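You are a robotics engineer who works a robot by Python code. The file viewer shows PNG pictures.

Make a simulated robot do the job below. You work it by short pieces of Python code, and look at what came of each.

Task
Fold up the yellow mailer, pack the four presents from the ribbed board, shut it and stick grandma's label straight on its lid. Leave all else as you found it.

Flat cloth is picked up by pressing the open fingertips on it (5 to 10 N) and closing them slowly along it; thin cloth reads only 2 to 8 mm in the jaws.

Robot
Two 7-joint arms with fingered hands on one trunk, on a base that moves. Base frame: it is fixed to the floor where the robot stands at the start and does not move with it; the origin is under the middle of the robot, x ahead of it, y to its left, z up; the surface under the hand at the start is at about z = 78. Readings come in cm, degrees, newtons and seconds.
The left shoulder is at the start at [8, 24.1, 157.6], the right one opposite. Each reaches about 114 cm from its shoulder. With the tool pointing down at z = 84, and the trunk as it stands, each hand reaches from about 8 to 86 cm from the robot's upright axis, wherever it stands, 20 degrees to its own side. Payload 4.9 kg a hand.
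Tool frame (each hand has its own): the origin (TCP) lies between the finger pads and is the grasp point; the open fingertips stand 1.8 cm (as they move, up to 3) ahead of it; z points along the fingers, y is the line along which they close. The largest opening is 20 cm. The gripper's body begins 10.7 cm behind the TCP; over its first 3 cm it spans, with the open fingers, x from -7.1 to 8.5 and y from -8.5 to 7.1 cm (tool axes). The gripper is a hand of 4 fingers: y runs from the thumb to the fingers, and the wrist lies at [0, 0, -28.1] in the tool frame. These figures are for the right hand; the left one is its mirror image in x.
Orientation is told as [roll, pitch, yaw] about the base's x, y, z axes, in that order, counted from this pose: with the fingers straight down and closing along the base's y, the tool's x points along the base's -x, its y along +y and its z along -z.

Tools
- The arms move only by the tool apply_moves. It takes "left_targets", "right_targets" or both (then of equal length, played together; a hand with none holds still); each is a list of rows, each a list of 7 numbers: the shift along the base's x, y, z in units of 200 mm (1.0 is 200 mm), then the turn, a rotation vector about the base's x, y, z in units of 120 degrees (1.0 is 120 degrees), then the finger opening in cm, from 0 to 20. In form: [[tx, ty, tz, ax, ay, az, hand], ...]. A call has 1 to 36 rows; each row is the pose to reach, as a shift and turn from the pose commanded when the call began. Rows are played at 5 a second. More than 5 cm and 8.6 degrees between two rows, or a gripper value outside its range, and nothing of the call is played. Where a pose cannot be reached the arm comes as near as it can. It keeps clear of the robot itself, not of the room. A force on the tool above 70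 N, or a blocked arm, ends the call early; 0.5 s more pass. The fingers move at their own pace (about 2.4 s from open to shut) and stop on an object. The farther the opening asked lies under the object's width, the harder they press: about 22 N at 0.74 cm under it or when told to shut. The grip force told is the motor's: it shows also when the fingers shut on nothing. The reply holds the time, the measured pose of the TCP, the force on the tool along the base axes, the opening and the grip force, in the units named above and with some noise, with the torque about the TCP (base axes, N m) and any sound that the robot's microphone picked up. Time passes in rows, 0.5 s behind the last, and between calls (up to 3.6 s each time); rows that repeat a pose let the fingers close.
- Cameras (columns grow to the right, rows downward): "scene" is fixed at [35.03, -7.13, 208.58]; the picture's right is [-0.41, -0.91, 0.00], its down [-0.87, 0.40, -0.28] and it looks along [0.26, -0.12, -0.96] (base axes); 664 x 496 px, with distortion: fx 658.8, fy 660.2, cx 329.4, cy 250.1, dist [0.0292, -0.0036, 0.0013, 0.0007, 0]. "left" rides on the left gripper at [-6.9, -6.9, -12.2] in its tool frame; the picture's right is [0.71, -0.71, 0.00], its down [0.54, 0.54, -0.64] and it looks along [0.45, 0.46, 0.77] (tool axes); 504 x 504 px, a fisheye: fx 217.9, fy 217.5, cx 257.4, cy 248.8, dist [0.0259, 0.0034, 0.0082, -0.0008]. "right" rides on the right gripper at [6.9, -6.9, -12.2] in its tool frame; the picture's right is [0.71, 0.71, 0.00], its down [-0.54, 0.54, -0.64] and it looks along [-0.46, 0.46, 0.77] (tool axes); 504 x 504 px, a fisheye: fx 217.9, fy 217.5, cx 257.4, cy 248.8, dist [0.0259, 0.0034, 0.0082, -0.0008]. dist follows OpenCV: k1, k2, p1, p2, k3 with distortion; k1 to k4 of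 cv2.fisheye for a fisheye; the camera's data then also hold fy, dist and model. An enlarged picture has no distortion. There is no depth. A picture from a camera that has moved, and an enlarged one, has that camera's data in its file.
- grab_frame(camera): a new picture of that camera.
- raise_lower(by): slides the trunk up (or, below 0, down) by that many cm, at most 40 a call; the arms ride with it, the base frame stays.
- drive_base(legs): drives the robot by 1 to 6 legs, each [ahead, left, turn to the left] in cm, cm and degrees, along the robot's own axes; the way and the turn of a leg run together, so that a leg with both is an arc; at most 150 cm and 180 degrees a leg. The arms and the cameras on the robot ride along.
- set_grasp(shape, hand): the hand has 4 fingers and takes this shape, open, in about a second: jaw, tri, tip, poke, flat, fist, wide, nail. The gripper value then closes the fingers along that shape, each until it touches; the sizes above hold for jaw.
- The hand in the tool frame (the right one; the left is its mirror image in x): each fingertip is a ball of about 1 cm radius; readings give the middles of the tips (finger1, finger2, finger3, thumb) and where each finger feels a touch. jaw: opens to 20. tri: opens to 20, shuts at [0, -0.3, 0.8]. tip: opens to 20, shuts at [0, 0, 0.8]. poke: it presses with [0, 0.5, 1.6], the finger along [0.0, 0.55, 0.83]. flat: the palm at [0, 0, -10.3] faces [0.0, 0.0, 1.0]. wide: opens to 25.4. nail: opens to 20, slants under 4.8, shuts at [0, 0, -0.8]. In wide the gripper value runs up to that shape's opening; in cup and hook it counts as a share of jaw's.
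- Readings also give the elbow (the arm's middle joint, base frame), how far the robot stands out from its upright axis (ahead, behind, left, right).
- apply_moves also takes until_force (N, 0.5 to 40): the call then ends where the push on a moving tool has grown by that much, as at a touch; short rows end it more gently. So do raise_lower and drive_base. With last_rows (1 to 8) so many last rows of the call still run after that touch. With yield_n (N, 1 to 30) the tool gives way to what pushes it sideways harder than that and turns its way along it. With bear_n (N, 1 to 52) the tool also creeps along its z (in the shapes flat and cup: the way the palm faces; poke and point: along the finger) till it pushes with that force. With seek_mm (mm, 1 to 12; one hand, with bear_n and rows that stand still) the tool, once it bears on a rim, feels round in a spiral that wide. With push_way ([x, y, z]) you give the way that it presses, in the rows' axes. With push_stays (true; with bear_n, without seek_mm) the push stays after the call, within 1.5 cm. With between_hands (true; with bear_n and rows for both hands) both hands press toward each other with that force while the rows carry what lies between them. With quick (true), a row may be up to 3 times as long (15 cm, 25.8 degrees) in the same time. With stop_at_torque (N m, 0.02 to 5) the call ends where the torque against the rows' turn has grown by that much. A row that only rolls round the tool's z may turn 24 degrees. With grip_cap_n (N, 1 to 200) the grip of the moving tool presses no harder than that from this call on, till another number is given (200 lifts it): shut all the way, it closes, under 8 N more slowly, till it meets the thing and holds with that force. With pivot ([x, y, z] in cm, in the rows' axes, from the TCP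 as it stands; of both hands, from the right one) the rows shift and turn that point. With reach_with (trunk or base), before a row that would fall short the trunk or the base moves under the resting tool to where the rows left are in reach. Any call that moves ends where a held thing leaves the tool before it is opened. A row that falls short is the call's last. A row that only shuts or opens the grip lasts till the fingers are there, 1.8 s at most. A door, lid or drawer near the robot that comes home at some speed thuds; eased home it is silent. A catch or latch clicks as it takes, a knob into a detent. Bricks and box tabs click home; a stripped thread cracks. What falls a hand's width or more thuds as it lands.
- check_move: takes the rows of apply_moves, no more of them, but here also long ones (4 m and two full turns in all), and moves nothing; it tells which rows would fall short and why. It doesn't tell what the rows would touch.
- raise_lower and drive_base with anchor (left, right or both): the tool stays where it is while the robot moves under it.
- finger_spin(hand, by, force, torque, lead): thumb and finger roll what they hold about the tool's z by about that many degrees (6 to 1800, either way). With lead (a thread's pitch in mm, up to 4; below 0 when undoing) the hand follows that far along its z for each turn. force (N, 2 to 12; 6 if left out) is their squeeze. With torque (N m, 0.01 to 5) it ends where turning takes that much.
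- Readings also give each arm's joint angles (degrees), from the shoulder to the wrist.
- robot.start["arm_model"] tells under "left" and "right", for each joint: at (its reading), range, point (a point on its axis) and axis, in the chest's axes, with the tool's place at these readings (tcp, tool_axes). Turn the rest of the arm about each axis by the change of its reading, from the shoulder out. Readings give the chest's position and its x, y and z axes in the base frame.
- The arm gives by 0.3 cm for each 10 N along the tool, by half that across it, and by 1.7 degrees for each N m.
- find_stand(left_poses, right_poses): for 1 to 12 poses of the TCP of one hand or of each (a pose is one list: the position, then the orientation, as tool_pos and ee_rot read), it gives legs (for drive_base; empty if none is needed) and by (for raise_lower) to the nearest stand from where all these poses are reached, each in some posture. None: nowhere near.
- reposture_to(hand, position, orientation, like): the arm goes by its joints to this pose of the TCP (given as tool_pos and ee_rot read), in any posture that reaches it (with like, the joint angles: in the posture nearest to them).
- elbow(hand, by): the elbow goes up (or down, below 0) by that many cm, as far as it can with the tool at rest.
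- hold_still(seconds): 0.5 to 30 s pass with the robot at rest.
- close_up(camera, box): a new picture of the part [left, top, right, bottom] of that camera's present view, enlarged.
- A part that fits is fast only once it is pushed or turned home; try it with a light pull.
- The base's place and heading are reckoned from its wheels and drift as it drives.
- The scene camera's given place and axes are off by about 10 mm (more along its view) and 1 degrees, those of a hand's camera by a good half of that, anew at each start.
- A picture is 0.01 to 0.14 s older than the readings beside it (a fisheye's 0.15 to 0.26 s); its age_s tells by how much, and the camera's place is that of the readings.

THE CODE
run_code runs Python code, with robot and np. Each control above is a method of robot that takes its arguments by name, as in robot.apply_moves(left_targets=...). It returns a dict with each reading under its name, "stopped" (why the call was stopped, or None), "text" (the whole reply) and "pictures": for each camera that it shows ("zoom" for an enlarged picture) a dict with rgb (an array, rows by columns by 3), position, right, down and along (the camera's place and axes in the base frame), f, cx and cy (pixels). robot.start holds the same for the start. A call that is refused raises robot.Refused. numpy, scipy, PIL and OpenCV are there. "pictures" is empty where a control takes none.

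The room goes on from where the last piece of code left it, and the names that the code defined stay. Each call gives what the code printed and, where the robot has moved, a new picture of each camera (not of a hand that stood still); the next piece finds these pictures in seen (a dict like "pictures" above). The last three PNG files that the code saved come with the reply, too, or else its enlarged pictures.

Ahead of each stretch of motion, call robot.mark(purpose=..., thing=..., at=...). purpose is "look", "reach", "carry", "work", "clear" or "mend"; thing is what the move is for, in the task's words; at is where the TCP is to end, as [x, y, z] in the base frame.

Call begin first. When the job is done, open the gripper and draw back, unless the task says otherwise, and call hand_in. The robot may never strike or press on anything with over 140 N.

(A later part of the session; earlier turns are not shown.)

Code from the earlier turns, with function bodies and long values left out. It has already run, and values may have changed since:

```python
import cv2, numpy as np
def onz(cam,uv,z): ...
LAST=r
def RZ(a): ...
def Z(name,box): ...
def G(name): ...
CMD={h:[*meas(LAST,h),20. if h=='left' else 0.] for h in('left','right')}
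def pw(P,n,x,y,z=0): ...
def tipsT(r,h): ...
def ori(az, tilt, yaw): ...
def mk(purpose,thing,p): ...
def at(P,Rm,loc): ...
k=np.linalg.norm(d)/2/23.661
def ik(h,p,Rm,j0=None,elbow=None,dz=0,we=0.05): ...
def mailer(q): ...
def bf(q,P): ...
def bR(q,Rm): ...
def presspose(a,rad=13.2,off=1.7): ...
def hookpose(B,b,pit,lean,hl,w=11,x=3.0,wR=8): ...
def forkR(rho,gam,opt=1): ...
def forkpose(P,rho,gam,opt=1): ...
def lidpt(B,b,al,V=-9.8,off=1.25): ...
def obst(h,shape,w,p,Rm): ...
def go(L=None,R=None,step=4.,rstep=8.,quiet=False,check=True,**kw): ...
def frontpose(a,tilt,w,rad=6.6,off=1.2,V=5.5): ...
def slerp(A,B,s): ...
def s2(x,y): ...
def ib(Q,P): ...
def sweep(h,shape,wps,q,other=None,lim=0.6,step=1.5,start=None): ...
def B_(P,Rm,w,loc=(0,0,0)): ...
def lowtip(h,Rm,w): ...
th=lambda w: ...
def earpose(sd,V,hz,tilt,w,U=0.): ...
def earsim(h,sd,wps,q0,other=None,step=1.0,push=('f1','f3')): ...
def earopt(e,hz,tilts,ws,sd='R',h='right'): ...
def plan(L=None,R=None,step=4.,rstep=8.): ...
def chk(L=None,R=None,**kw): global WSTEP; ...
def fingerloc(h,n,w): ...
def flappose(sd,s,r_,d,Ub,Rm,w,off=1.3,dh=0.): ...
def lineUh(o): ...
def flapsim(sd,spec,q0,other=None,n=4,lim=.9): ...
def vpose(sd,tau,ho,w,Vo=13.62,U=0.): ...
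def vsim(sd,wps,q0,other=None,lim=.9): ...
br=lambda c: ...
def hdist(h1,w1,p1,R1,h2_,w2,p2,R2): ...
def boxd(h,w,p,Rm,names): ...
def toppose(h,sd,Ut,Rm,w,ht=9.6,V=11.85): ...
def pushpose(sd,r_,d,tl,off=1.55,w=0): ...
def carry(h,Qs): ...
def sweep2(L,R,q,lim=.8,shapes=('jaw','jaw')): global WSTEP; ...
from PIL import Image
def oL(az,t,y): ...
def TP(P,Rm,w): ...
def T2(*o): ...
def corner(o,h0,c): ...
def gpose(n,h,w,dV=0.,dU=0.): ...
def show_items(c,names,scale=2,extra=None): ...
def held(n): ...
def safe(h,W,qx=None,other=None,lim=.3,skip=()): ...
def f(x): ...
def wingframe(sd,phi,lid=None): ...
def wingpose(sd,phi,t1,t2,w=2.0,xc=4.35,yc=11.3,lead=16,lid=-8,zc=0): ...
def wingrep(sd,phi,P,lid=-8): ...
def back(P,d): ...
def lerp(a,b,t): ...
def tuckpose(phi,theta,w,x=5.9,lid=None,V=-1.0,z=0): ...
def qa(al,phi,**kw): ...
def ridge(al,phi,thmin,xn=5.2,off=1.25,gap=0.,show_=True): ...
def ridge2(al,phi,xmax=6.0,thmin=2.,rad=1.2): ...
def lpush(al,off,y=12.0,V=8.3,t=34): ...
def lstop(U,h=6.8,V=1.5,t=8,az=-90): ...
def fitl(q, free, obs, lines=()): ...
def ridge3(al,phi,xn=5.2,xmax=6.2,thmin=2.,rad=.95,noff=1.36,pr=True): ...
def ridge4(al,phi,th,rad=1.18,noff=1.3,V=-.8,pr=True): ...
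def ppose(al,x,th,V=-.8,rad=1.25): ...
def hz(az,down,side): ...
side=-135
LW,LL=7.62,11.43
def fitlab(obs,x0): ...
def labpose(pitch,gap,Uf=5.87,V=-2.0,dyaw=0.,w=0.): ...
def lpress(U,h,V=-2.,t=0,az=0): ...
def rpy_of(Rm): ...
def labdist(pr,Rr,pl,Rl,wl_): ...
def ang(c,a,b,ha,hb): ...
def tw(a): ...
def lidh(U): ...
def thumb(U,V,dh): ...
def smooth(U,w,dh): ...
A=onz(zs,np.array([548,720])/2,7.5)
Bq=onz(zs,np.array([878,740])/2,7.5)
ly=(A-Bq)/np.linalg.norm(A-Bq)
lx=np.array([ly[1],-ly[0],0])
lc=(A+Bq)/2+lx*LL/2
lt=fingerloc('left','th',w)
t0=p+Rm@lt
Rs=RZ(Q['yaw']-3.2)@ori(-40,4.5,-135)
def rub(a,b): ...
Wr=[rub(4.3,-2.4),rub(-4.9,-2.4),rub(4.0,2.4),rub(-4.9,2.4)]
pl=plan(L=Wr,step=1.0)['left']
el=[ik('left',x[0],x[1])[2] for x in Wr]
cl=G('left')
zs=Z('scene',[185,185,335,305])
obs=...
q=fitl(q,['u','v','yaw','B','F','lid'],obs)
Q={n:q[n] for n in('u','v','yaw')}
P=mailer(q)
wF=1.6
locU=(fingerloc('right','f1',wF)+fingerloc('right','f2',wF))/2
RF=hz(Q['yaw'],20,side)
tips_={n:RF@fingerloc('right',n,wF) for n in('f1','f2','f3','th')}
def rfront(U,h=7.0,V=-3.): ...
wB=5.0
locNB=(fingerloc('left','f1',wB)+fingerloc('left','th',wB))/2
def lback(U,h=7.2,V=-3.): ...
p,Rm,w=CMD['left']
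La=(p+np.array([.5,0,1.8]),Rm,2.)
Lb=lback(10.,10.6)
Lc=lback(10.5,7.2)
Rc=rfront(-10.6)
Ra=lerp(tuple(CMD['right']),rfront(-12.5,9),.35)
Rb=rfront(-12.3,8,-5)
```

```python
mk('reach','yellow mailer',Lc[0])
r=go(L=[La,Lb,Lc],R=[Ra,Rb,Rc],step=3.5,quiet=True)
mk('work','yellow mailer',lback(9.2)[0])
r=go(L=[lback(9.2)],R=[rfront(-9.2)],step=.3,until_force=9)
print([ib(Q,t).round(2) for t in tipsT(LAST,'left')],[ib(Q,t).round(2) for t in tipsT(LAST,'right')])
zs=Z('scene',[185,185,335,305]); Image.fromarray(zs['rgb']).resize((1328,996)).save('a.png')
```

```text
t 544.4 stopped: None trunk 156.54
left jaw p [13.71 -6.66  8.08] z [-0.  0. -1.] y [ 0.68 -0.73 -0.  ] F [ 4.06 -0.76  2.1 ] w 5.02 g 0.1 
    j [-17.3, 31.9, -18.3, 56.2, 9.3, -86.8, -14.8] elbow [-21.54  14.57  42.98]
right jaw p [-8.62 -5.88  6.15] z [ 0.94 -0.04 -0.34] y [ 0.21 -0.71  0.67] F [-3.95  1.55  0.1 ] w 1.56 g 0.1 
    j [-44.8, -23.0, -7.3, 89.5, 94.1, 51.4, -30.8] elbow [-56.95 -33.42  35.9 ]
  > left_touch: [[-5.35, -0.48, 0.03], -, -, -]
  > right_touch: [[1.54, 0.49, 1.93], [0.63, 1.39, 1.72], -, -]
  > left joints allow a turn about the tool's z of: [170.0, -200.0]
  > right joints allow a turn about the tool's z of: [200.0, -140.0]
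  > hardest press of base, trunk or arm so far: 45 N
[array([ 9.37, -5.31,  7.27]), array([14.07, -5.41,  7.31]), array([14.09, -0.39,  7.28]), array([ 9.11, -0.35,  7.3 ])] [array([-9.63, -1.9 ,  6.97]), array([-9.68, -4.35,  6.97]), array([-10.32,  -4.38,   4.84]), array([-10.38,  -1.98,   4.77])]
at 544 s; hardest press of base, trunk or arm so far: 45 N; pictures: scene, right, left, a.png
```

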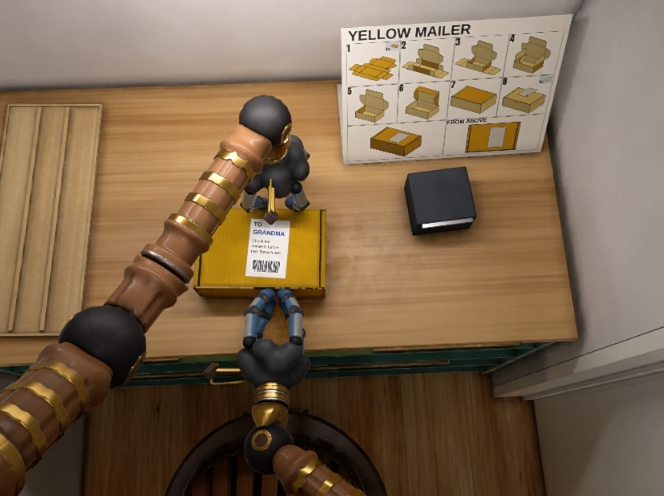

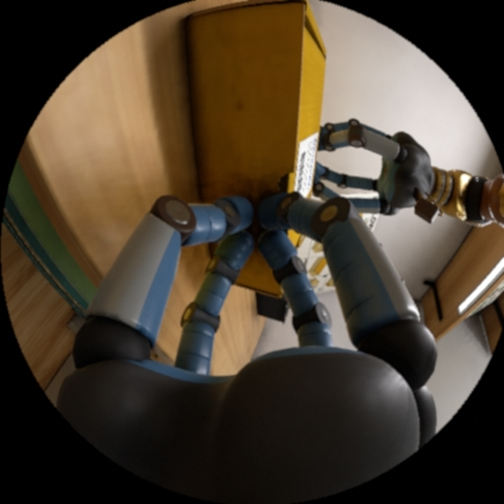

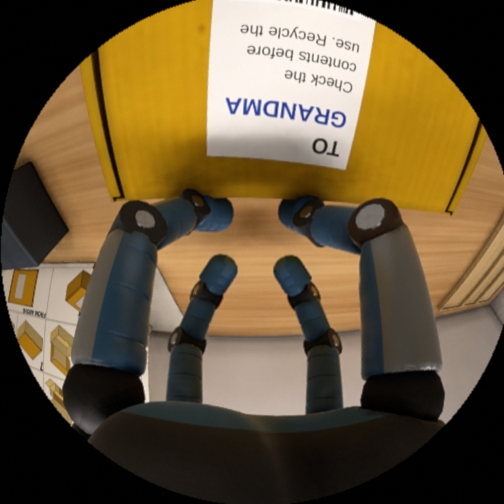

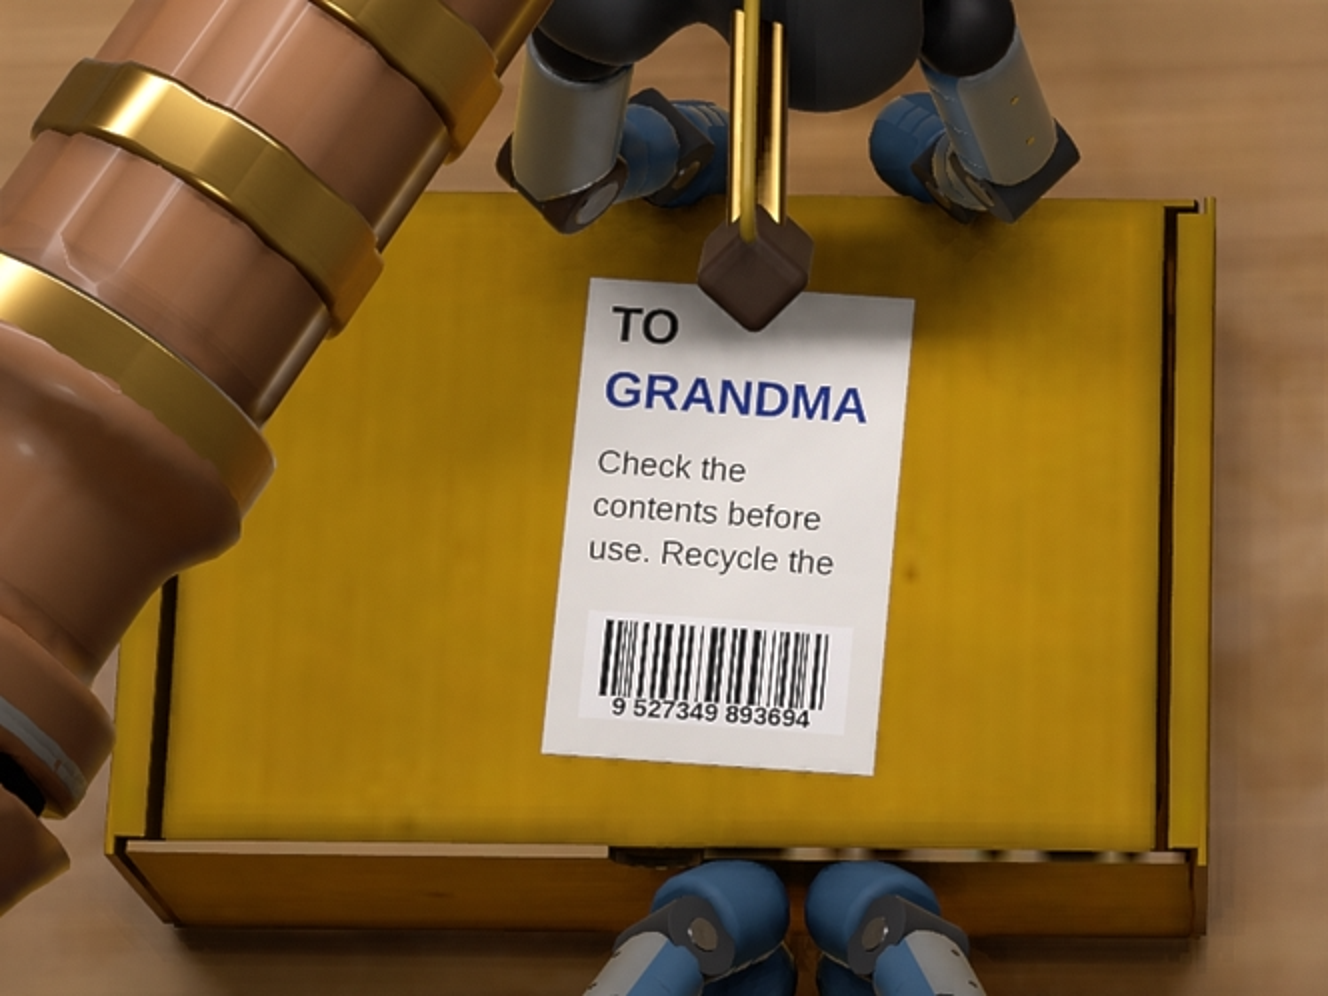

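```python
p,Rm,w=CMD['left']; La=(p+np.array([1.8,0,1.2]),Rm,5.); Lb=(p+np.array([1.8,3,8]),Rm,6.5); Lc=(np.array([2.,25,24]),Rm,10.)
p,Rm,w=CMD['right']; Ra=(p+np.array([-2.2,0,.6]),Rm,1.8); Rb=(p+np.array([-3.5,-4,5]),Rm,3.5); Rc=(np.array([-11.5,-27,20]),Rm,10.)
safe('left',[La,Lb,Lc],q,lim=-.6); sweep2([La,Lb,Lc],[Ra,Rb,Rc],q,lim=1.0); chk(L=[La,Lb,Lc],R=[Ra,Rb,Rc])
mk('clear','yellow mailer',Lc[0])
r=go(L=[La,Lb,Lc],R=[Ra,Rb,Rc],step=[1.5,3,4])
zs=Z('scene',[180,185,340,310]); Image.fromarray(zs['rgb']).resize((1328,996)).save('a.png')
cr=G('right'); Image.fromarray(cr['rgb']).resize((1008,1008)).save('b.png')
```

```text
0 ['L:B/f12 0.2', 'L:lid/f12 0.2', 'R:F/f1tip 0.9']
1 []
2 []
every row is in reach
t 549.6 stopped: None trunk 156.52
left jaw p [ 2.08 24.7  23.92] z [ 0.01  0.   -1.  ] y [ 0.67 -0.74  0.  ] F [ 0.35 -0.08  0.4 ] w 9.92 g 0.0 
    j [62.3, 22.6, -75.2, 111.6, 23.9, -115.4, -25.0] elbow [-35.17  38.16  37.76]
right jaw p [-11.47 -26.82  20.08] z [ 0.94 -0.04 -0.34] y [ 0.21 -0.71  0.67] F [-0.95 -0.59  0.6 ] w 10.04 g 0.0 
    j [-46.6, -50.6, 9.9, 120.8, 105.9, 38.0, -39.1] elbow [-68.26 -48.1   47.27]
  > left joints allow a turn about the tool's z of: [190.0, -190.0]
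  > right joints allow a turn about the tool's z of: [290.0, -150.0]
  > hardest press of base, trunk or arm so far: 45 N
at 550 s; hardest press of base, trunk or arm so far: 45 N; pictures: scene, right, left, a.png, b.png
```

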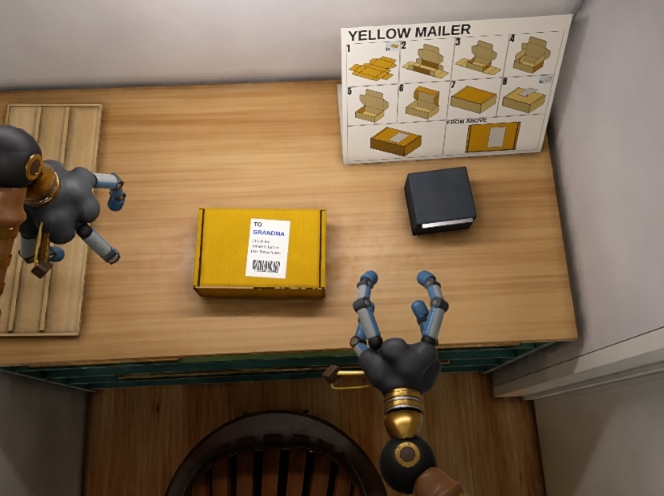

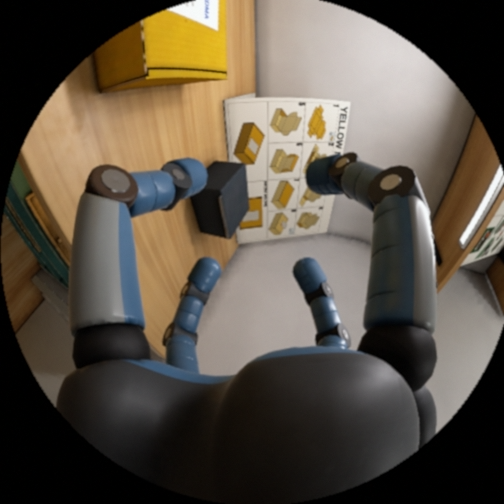

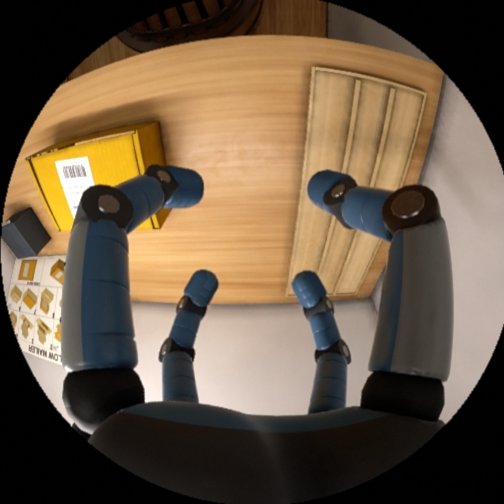

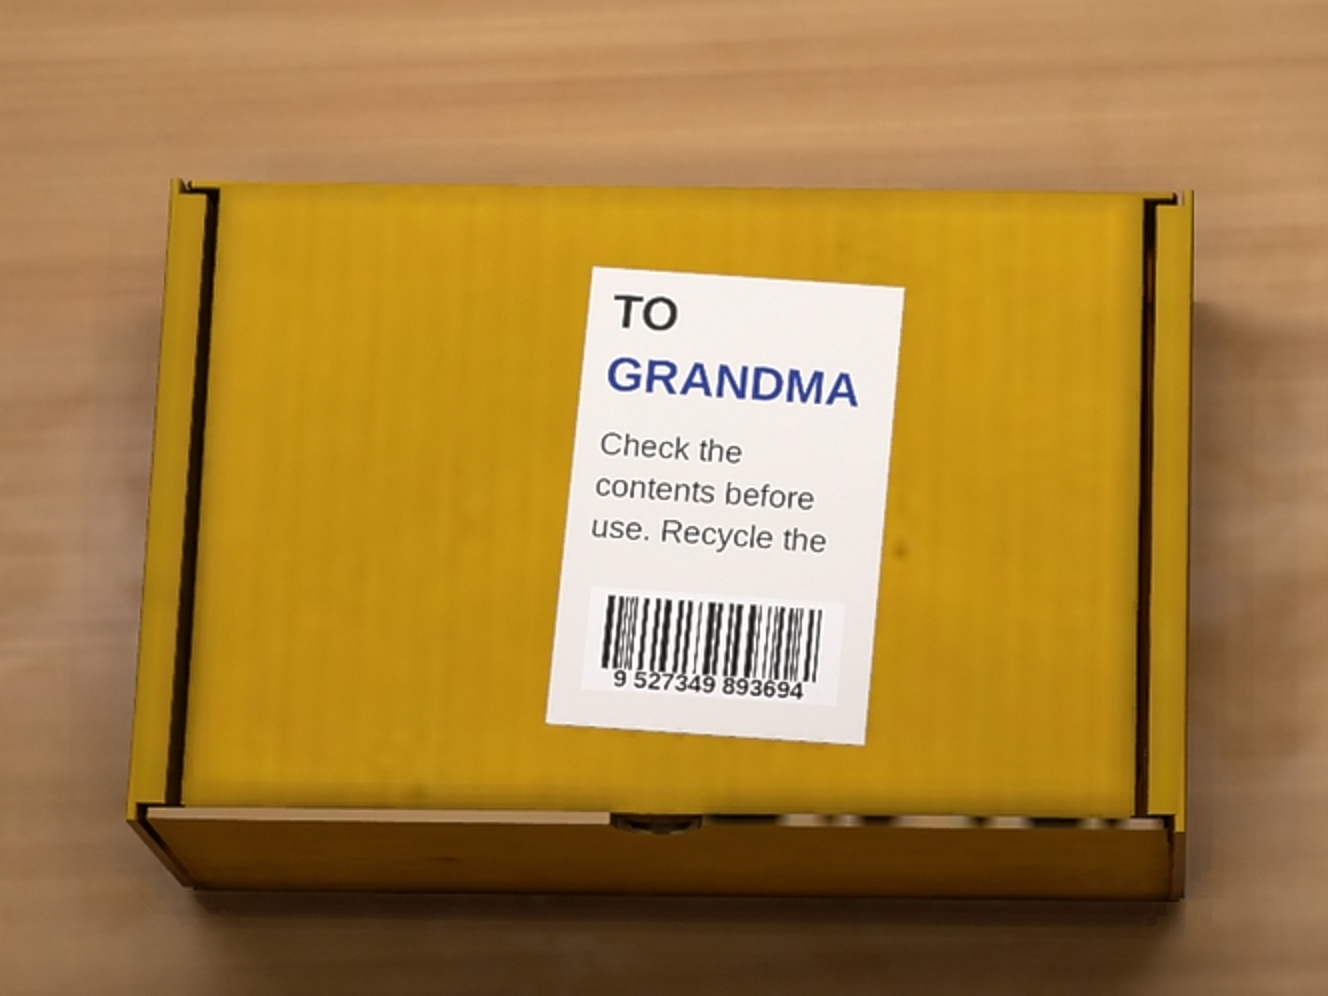

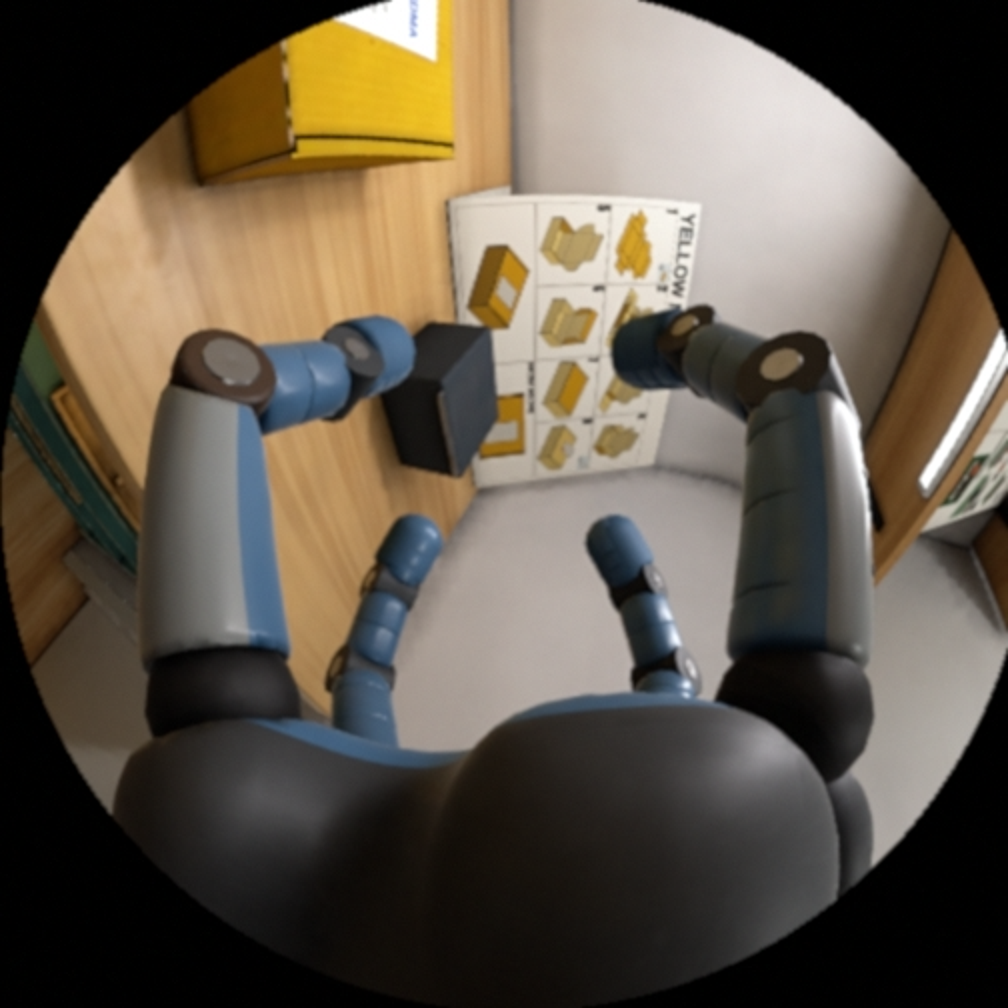

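```python
print('lid back',ang(zs,(219,183),(1143,194),8,8)[0],'lid right',ang(zs,(1133,815),(1143,194),7.4,8)[0])
print('label far',ang(zs,(593,266),(904,288),7.9,7.9)[0],'label right',ang(zs,(864,745),(904,288),7.5,7.9)[0])
s0=robot.start['pictures']['scene']['rgb']; s1=robot.grab_frame(camera='scene')['pictures']['scene']['rgb']
Image.fromarray(np.hstack([s0,s1])).save('a.png')
Image.fromarray(((s0.astype(int)+s1)//2).astype('uint8')).resize((1328,992)).save('b.png')
```

```text
lid back -93.18 lid right -3.23
label far -96.73 label right -6.49
at 550 s; hardest press of base, trunk or arm so far: 45 N; pictures: a.png, b.png
```

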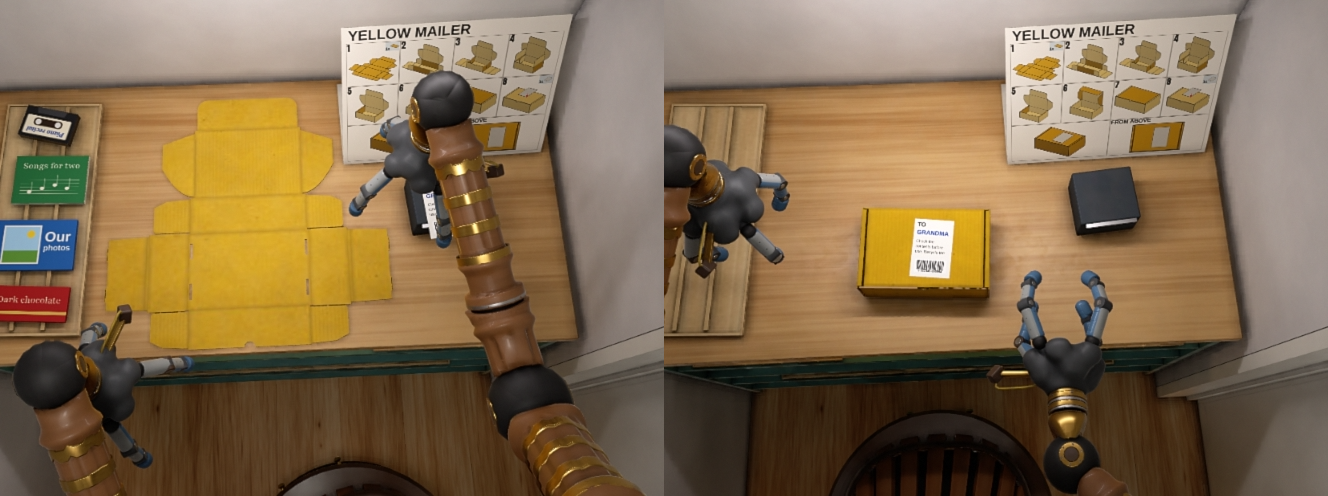

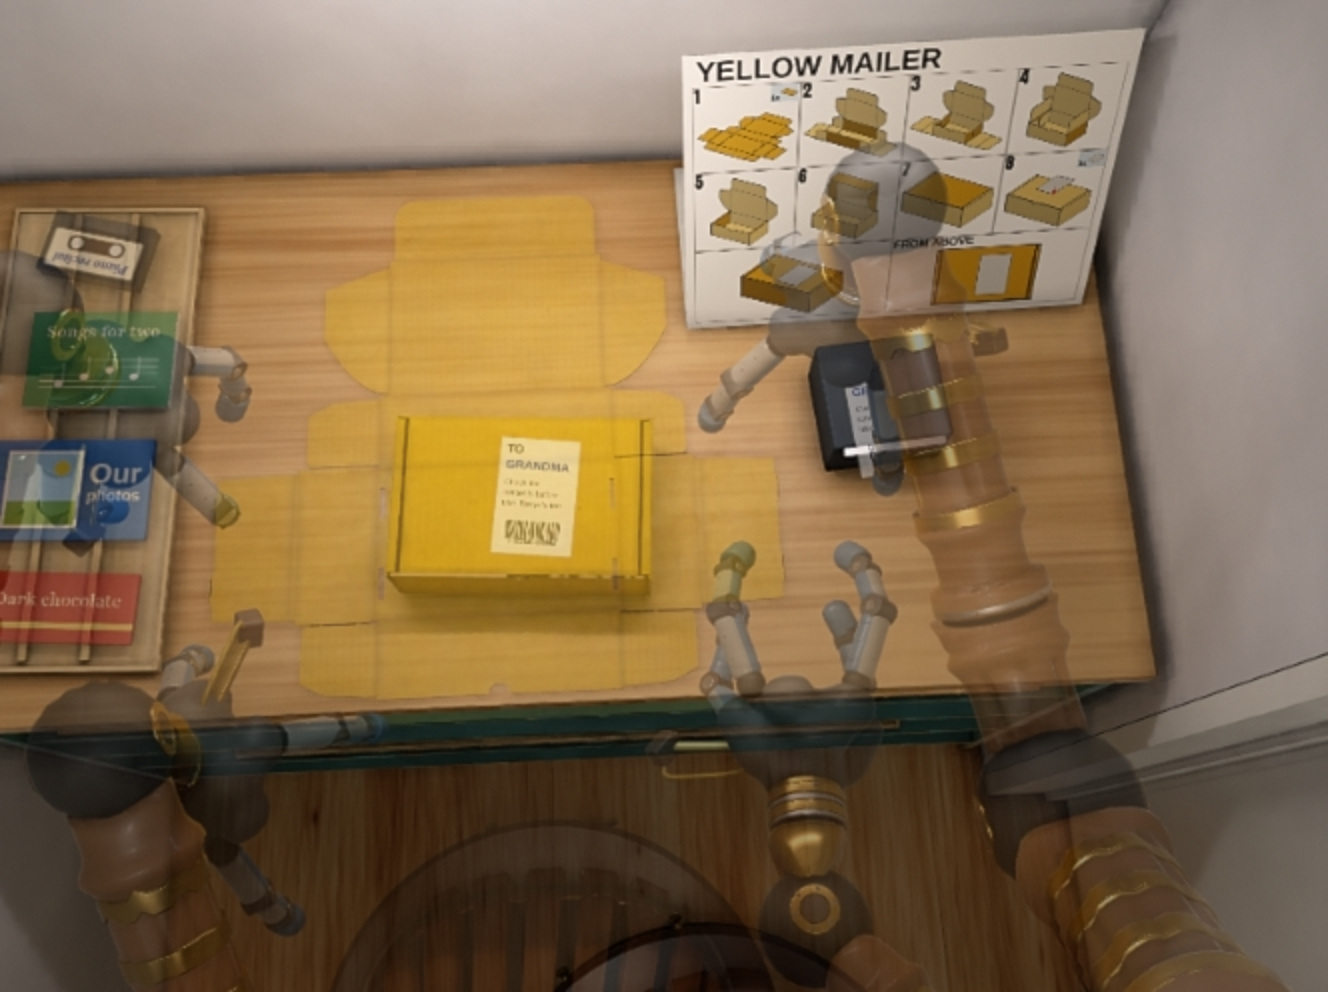

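Request:
hand_in()

```text
Handed in.
```

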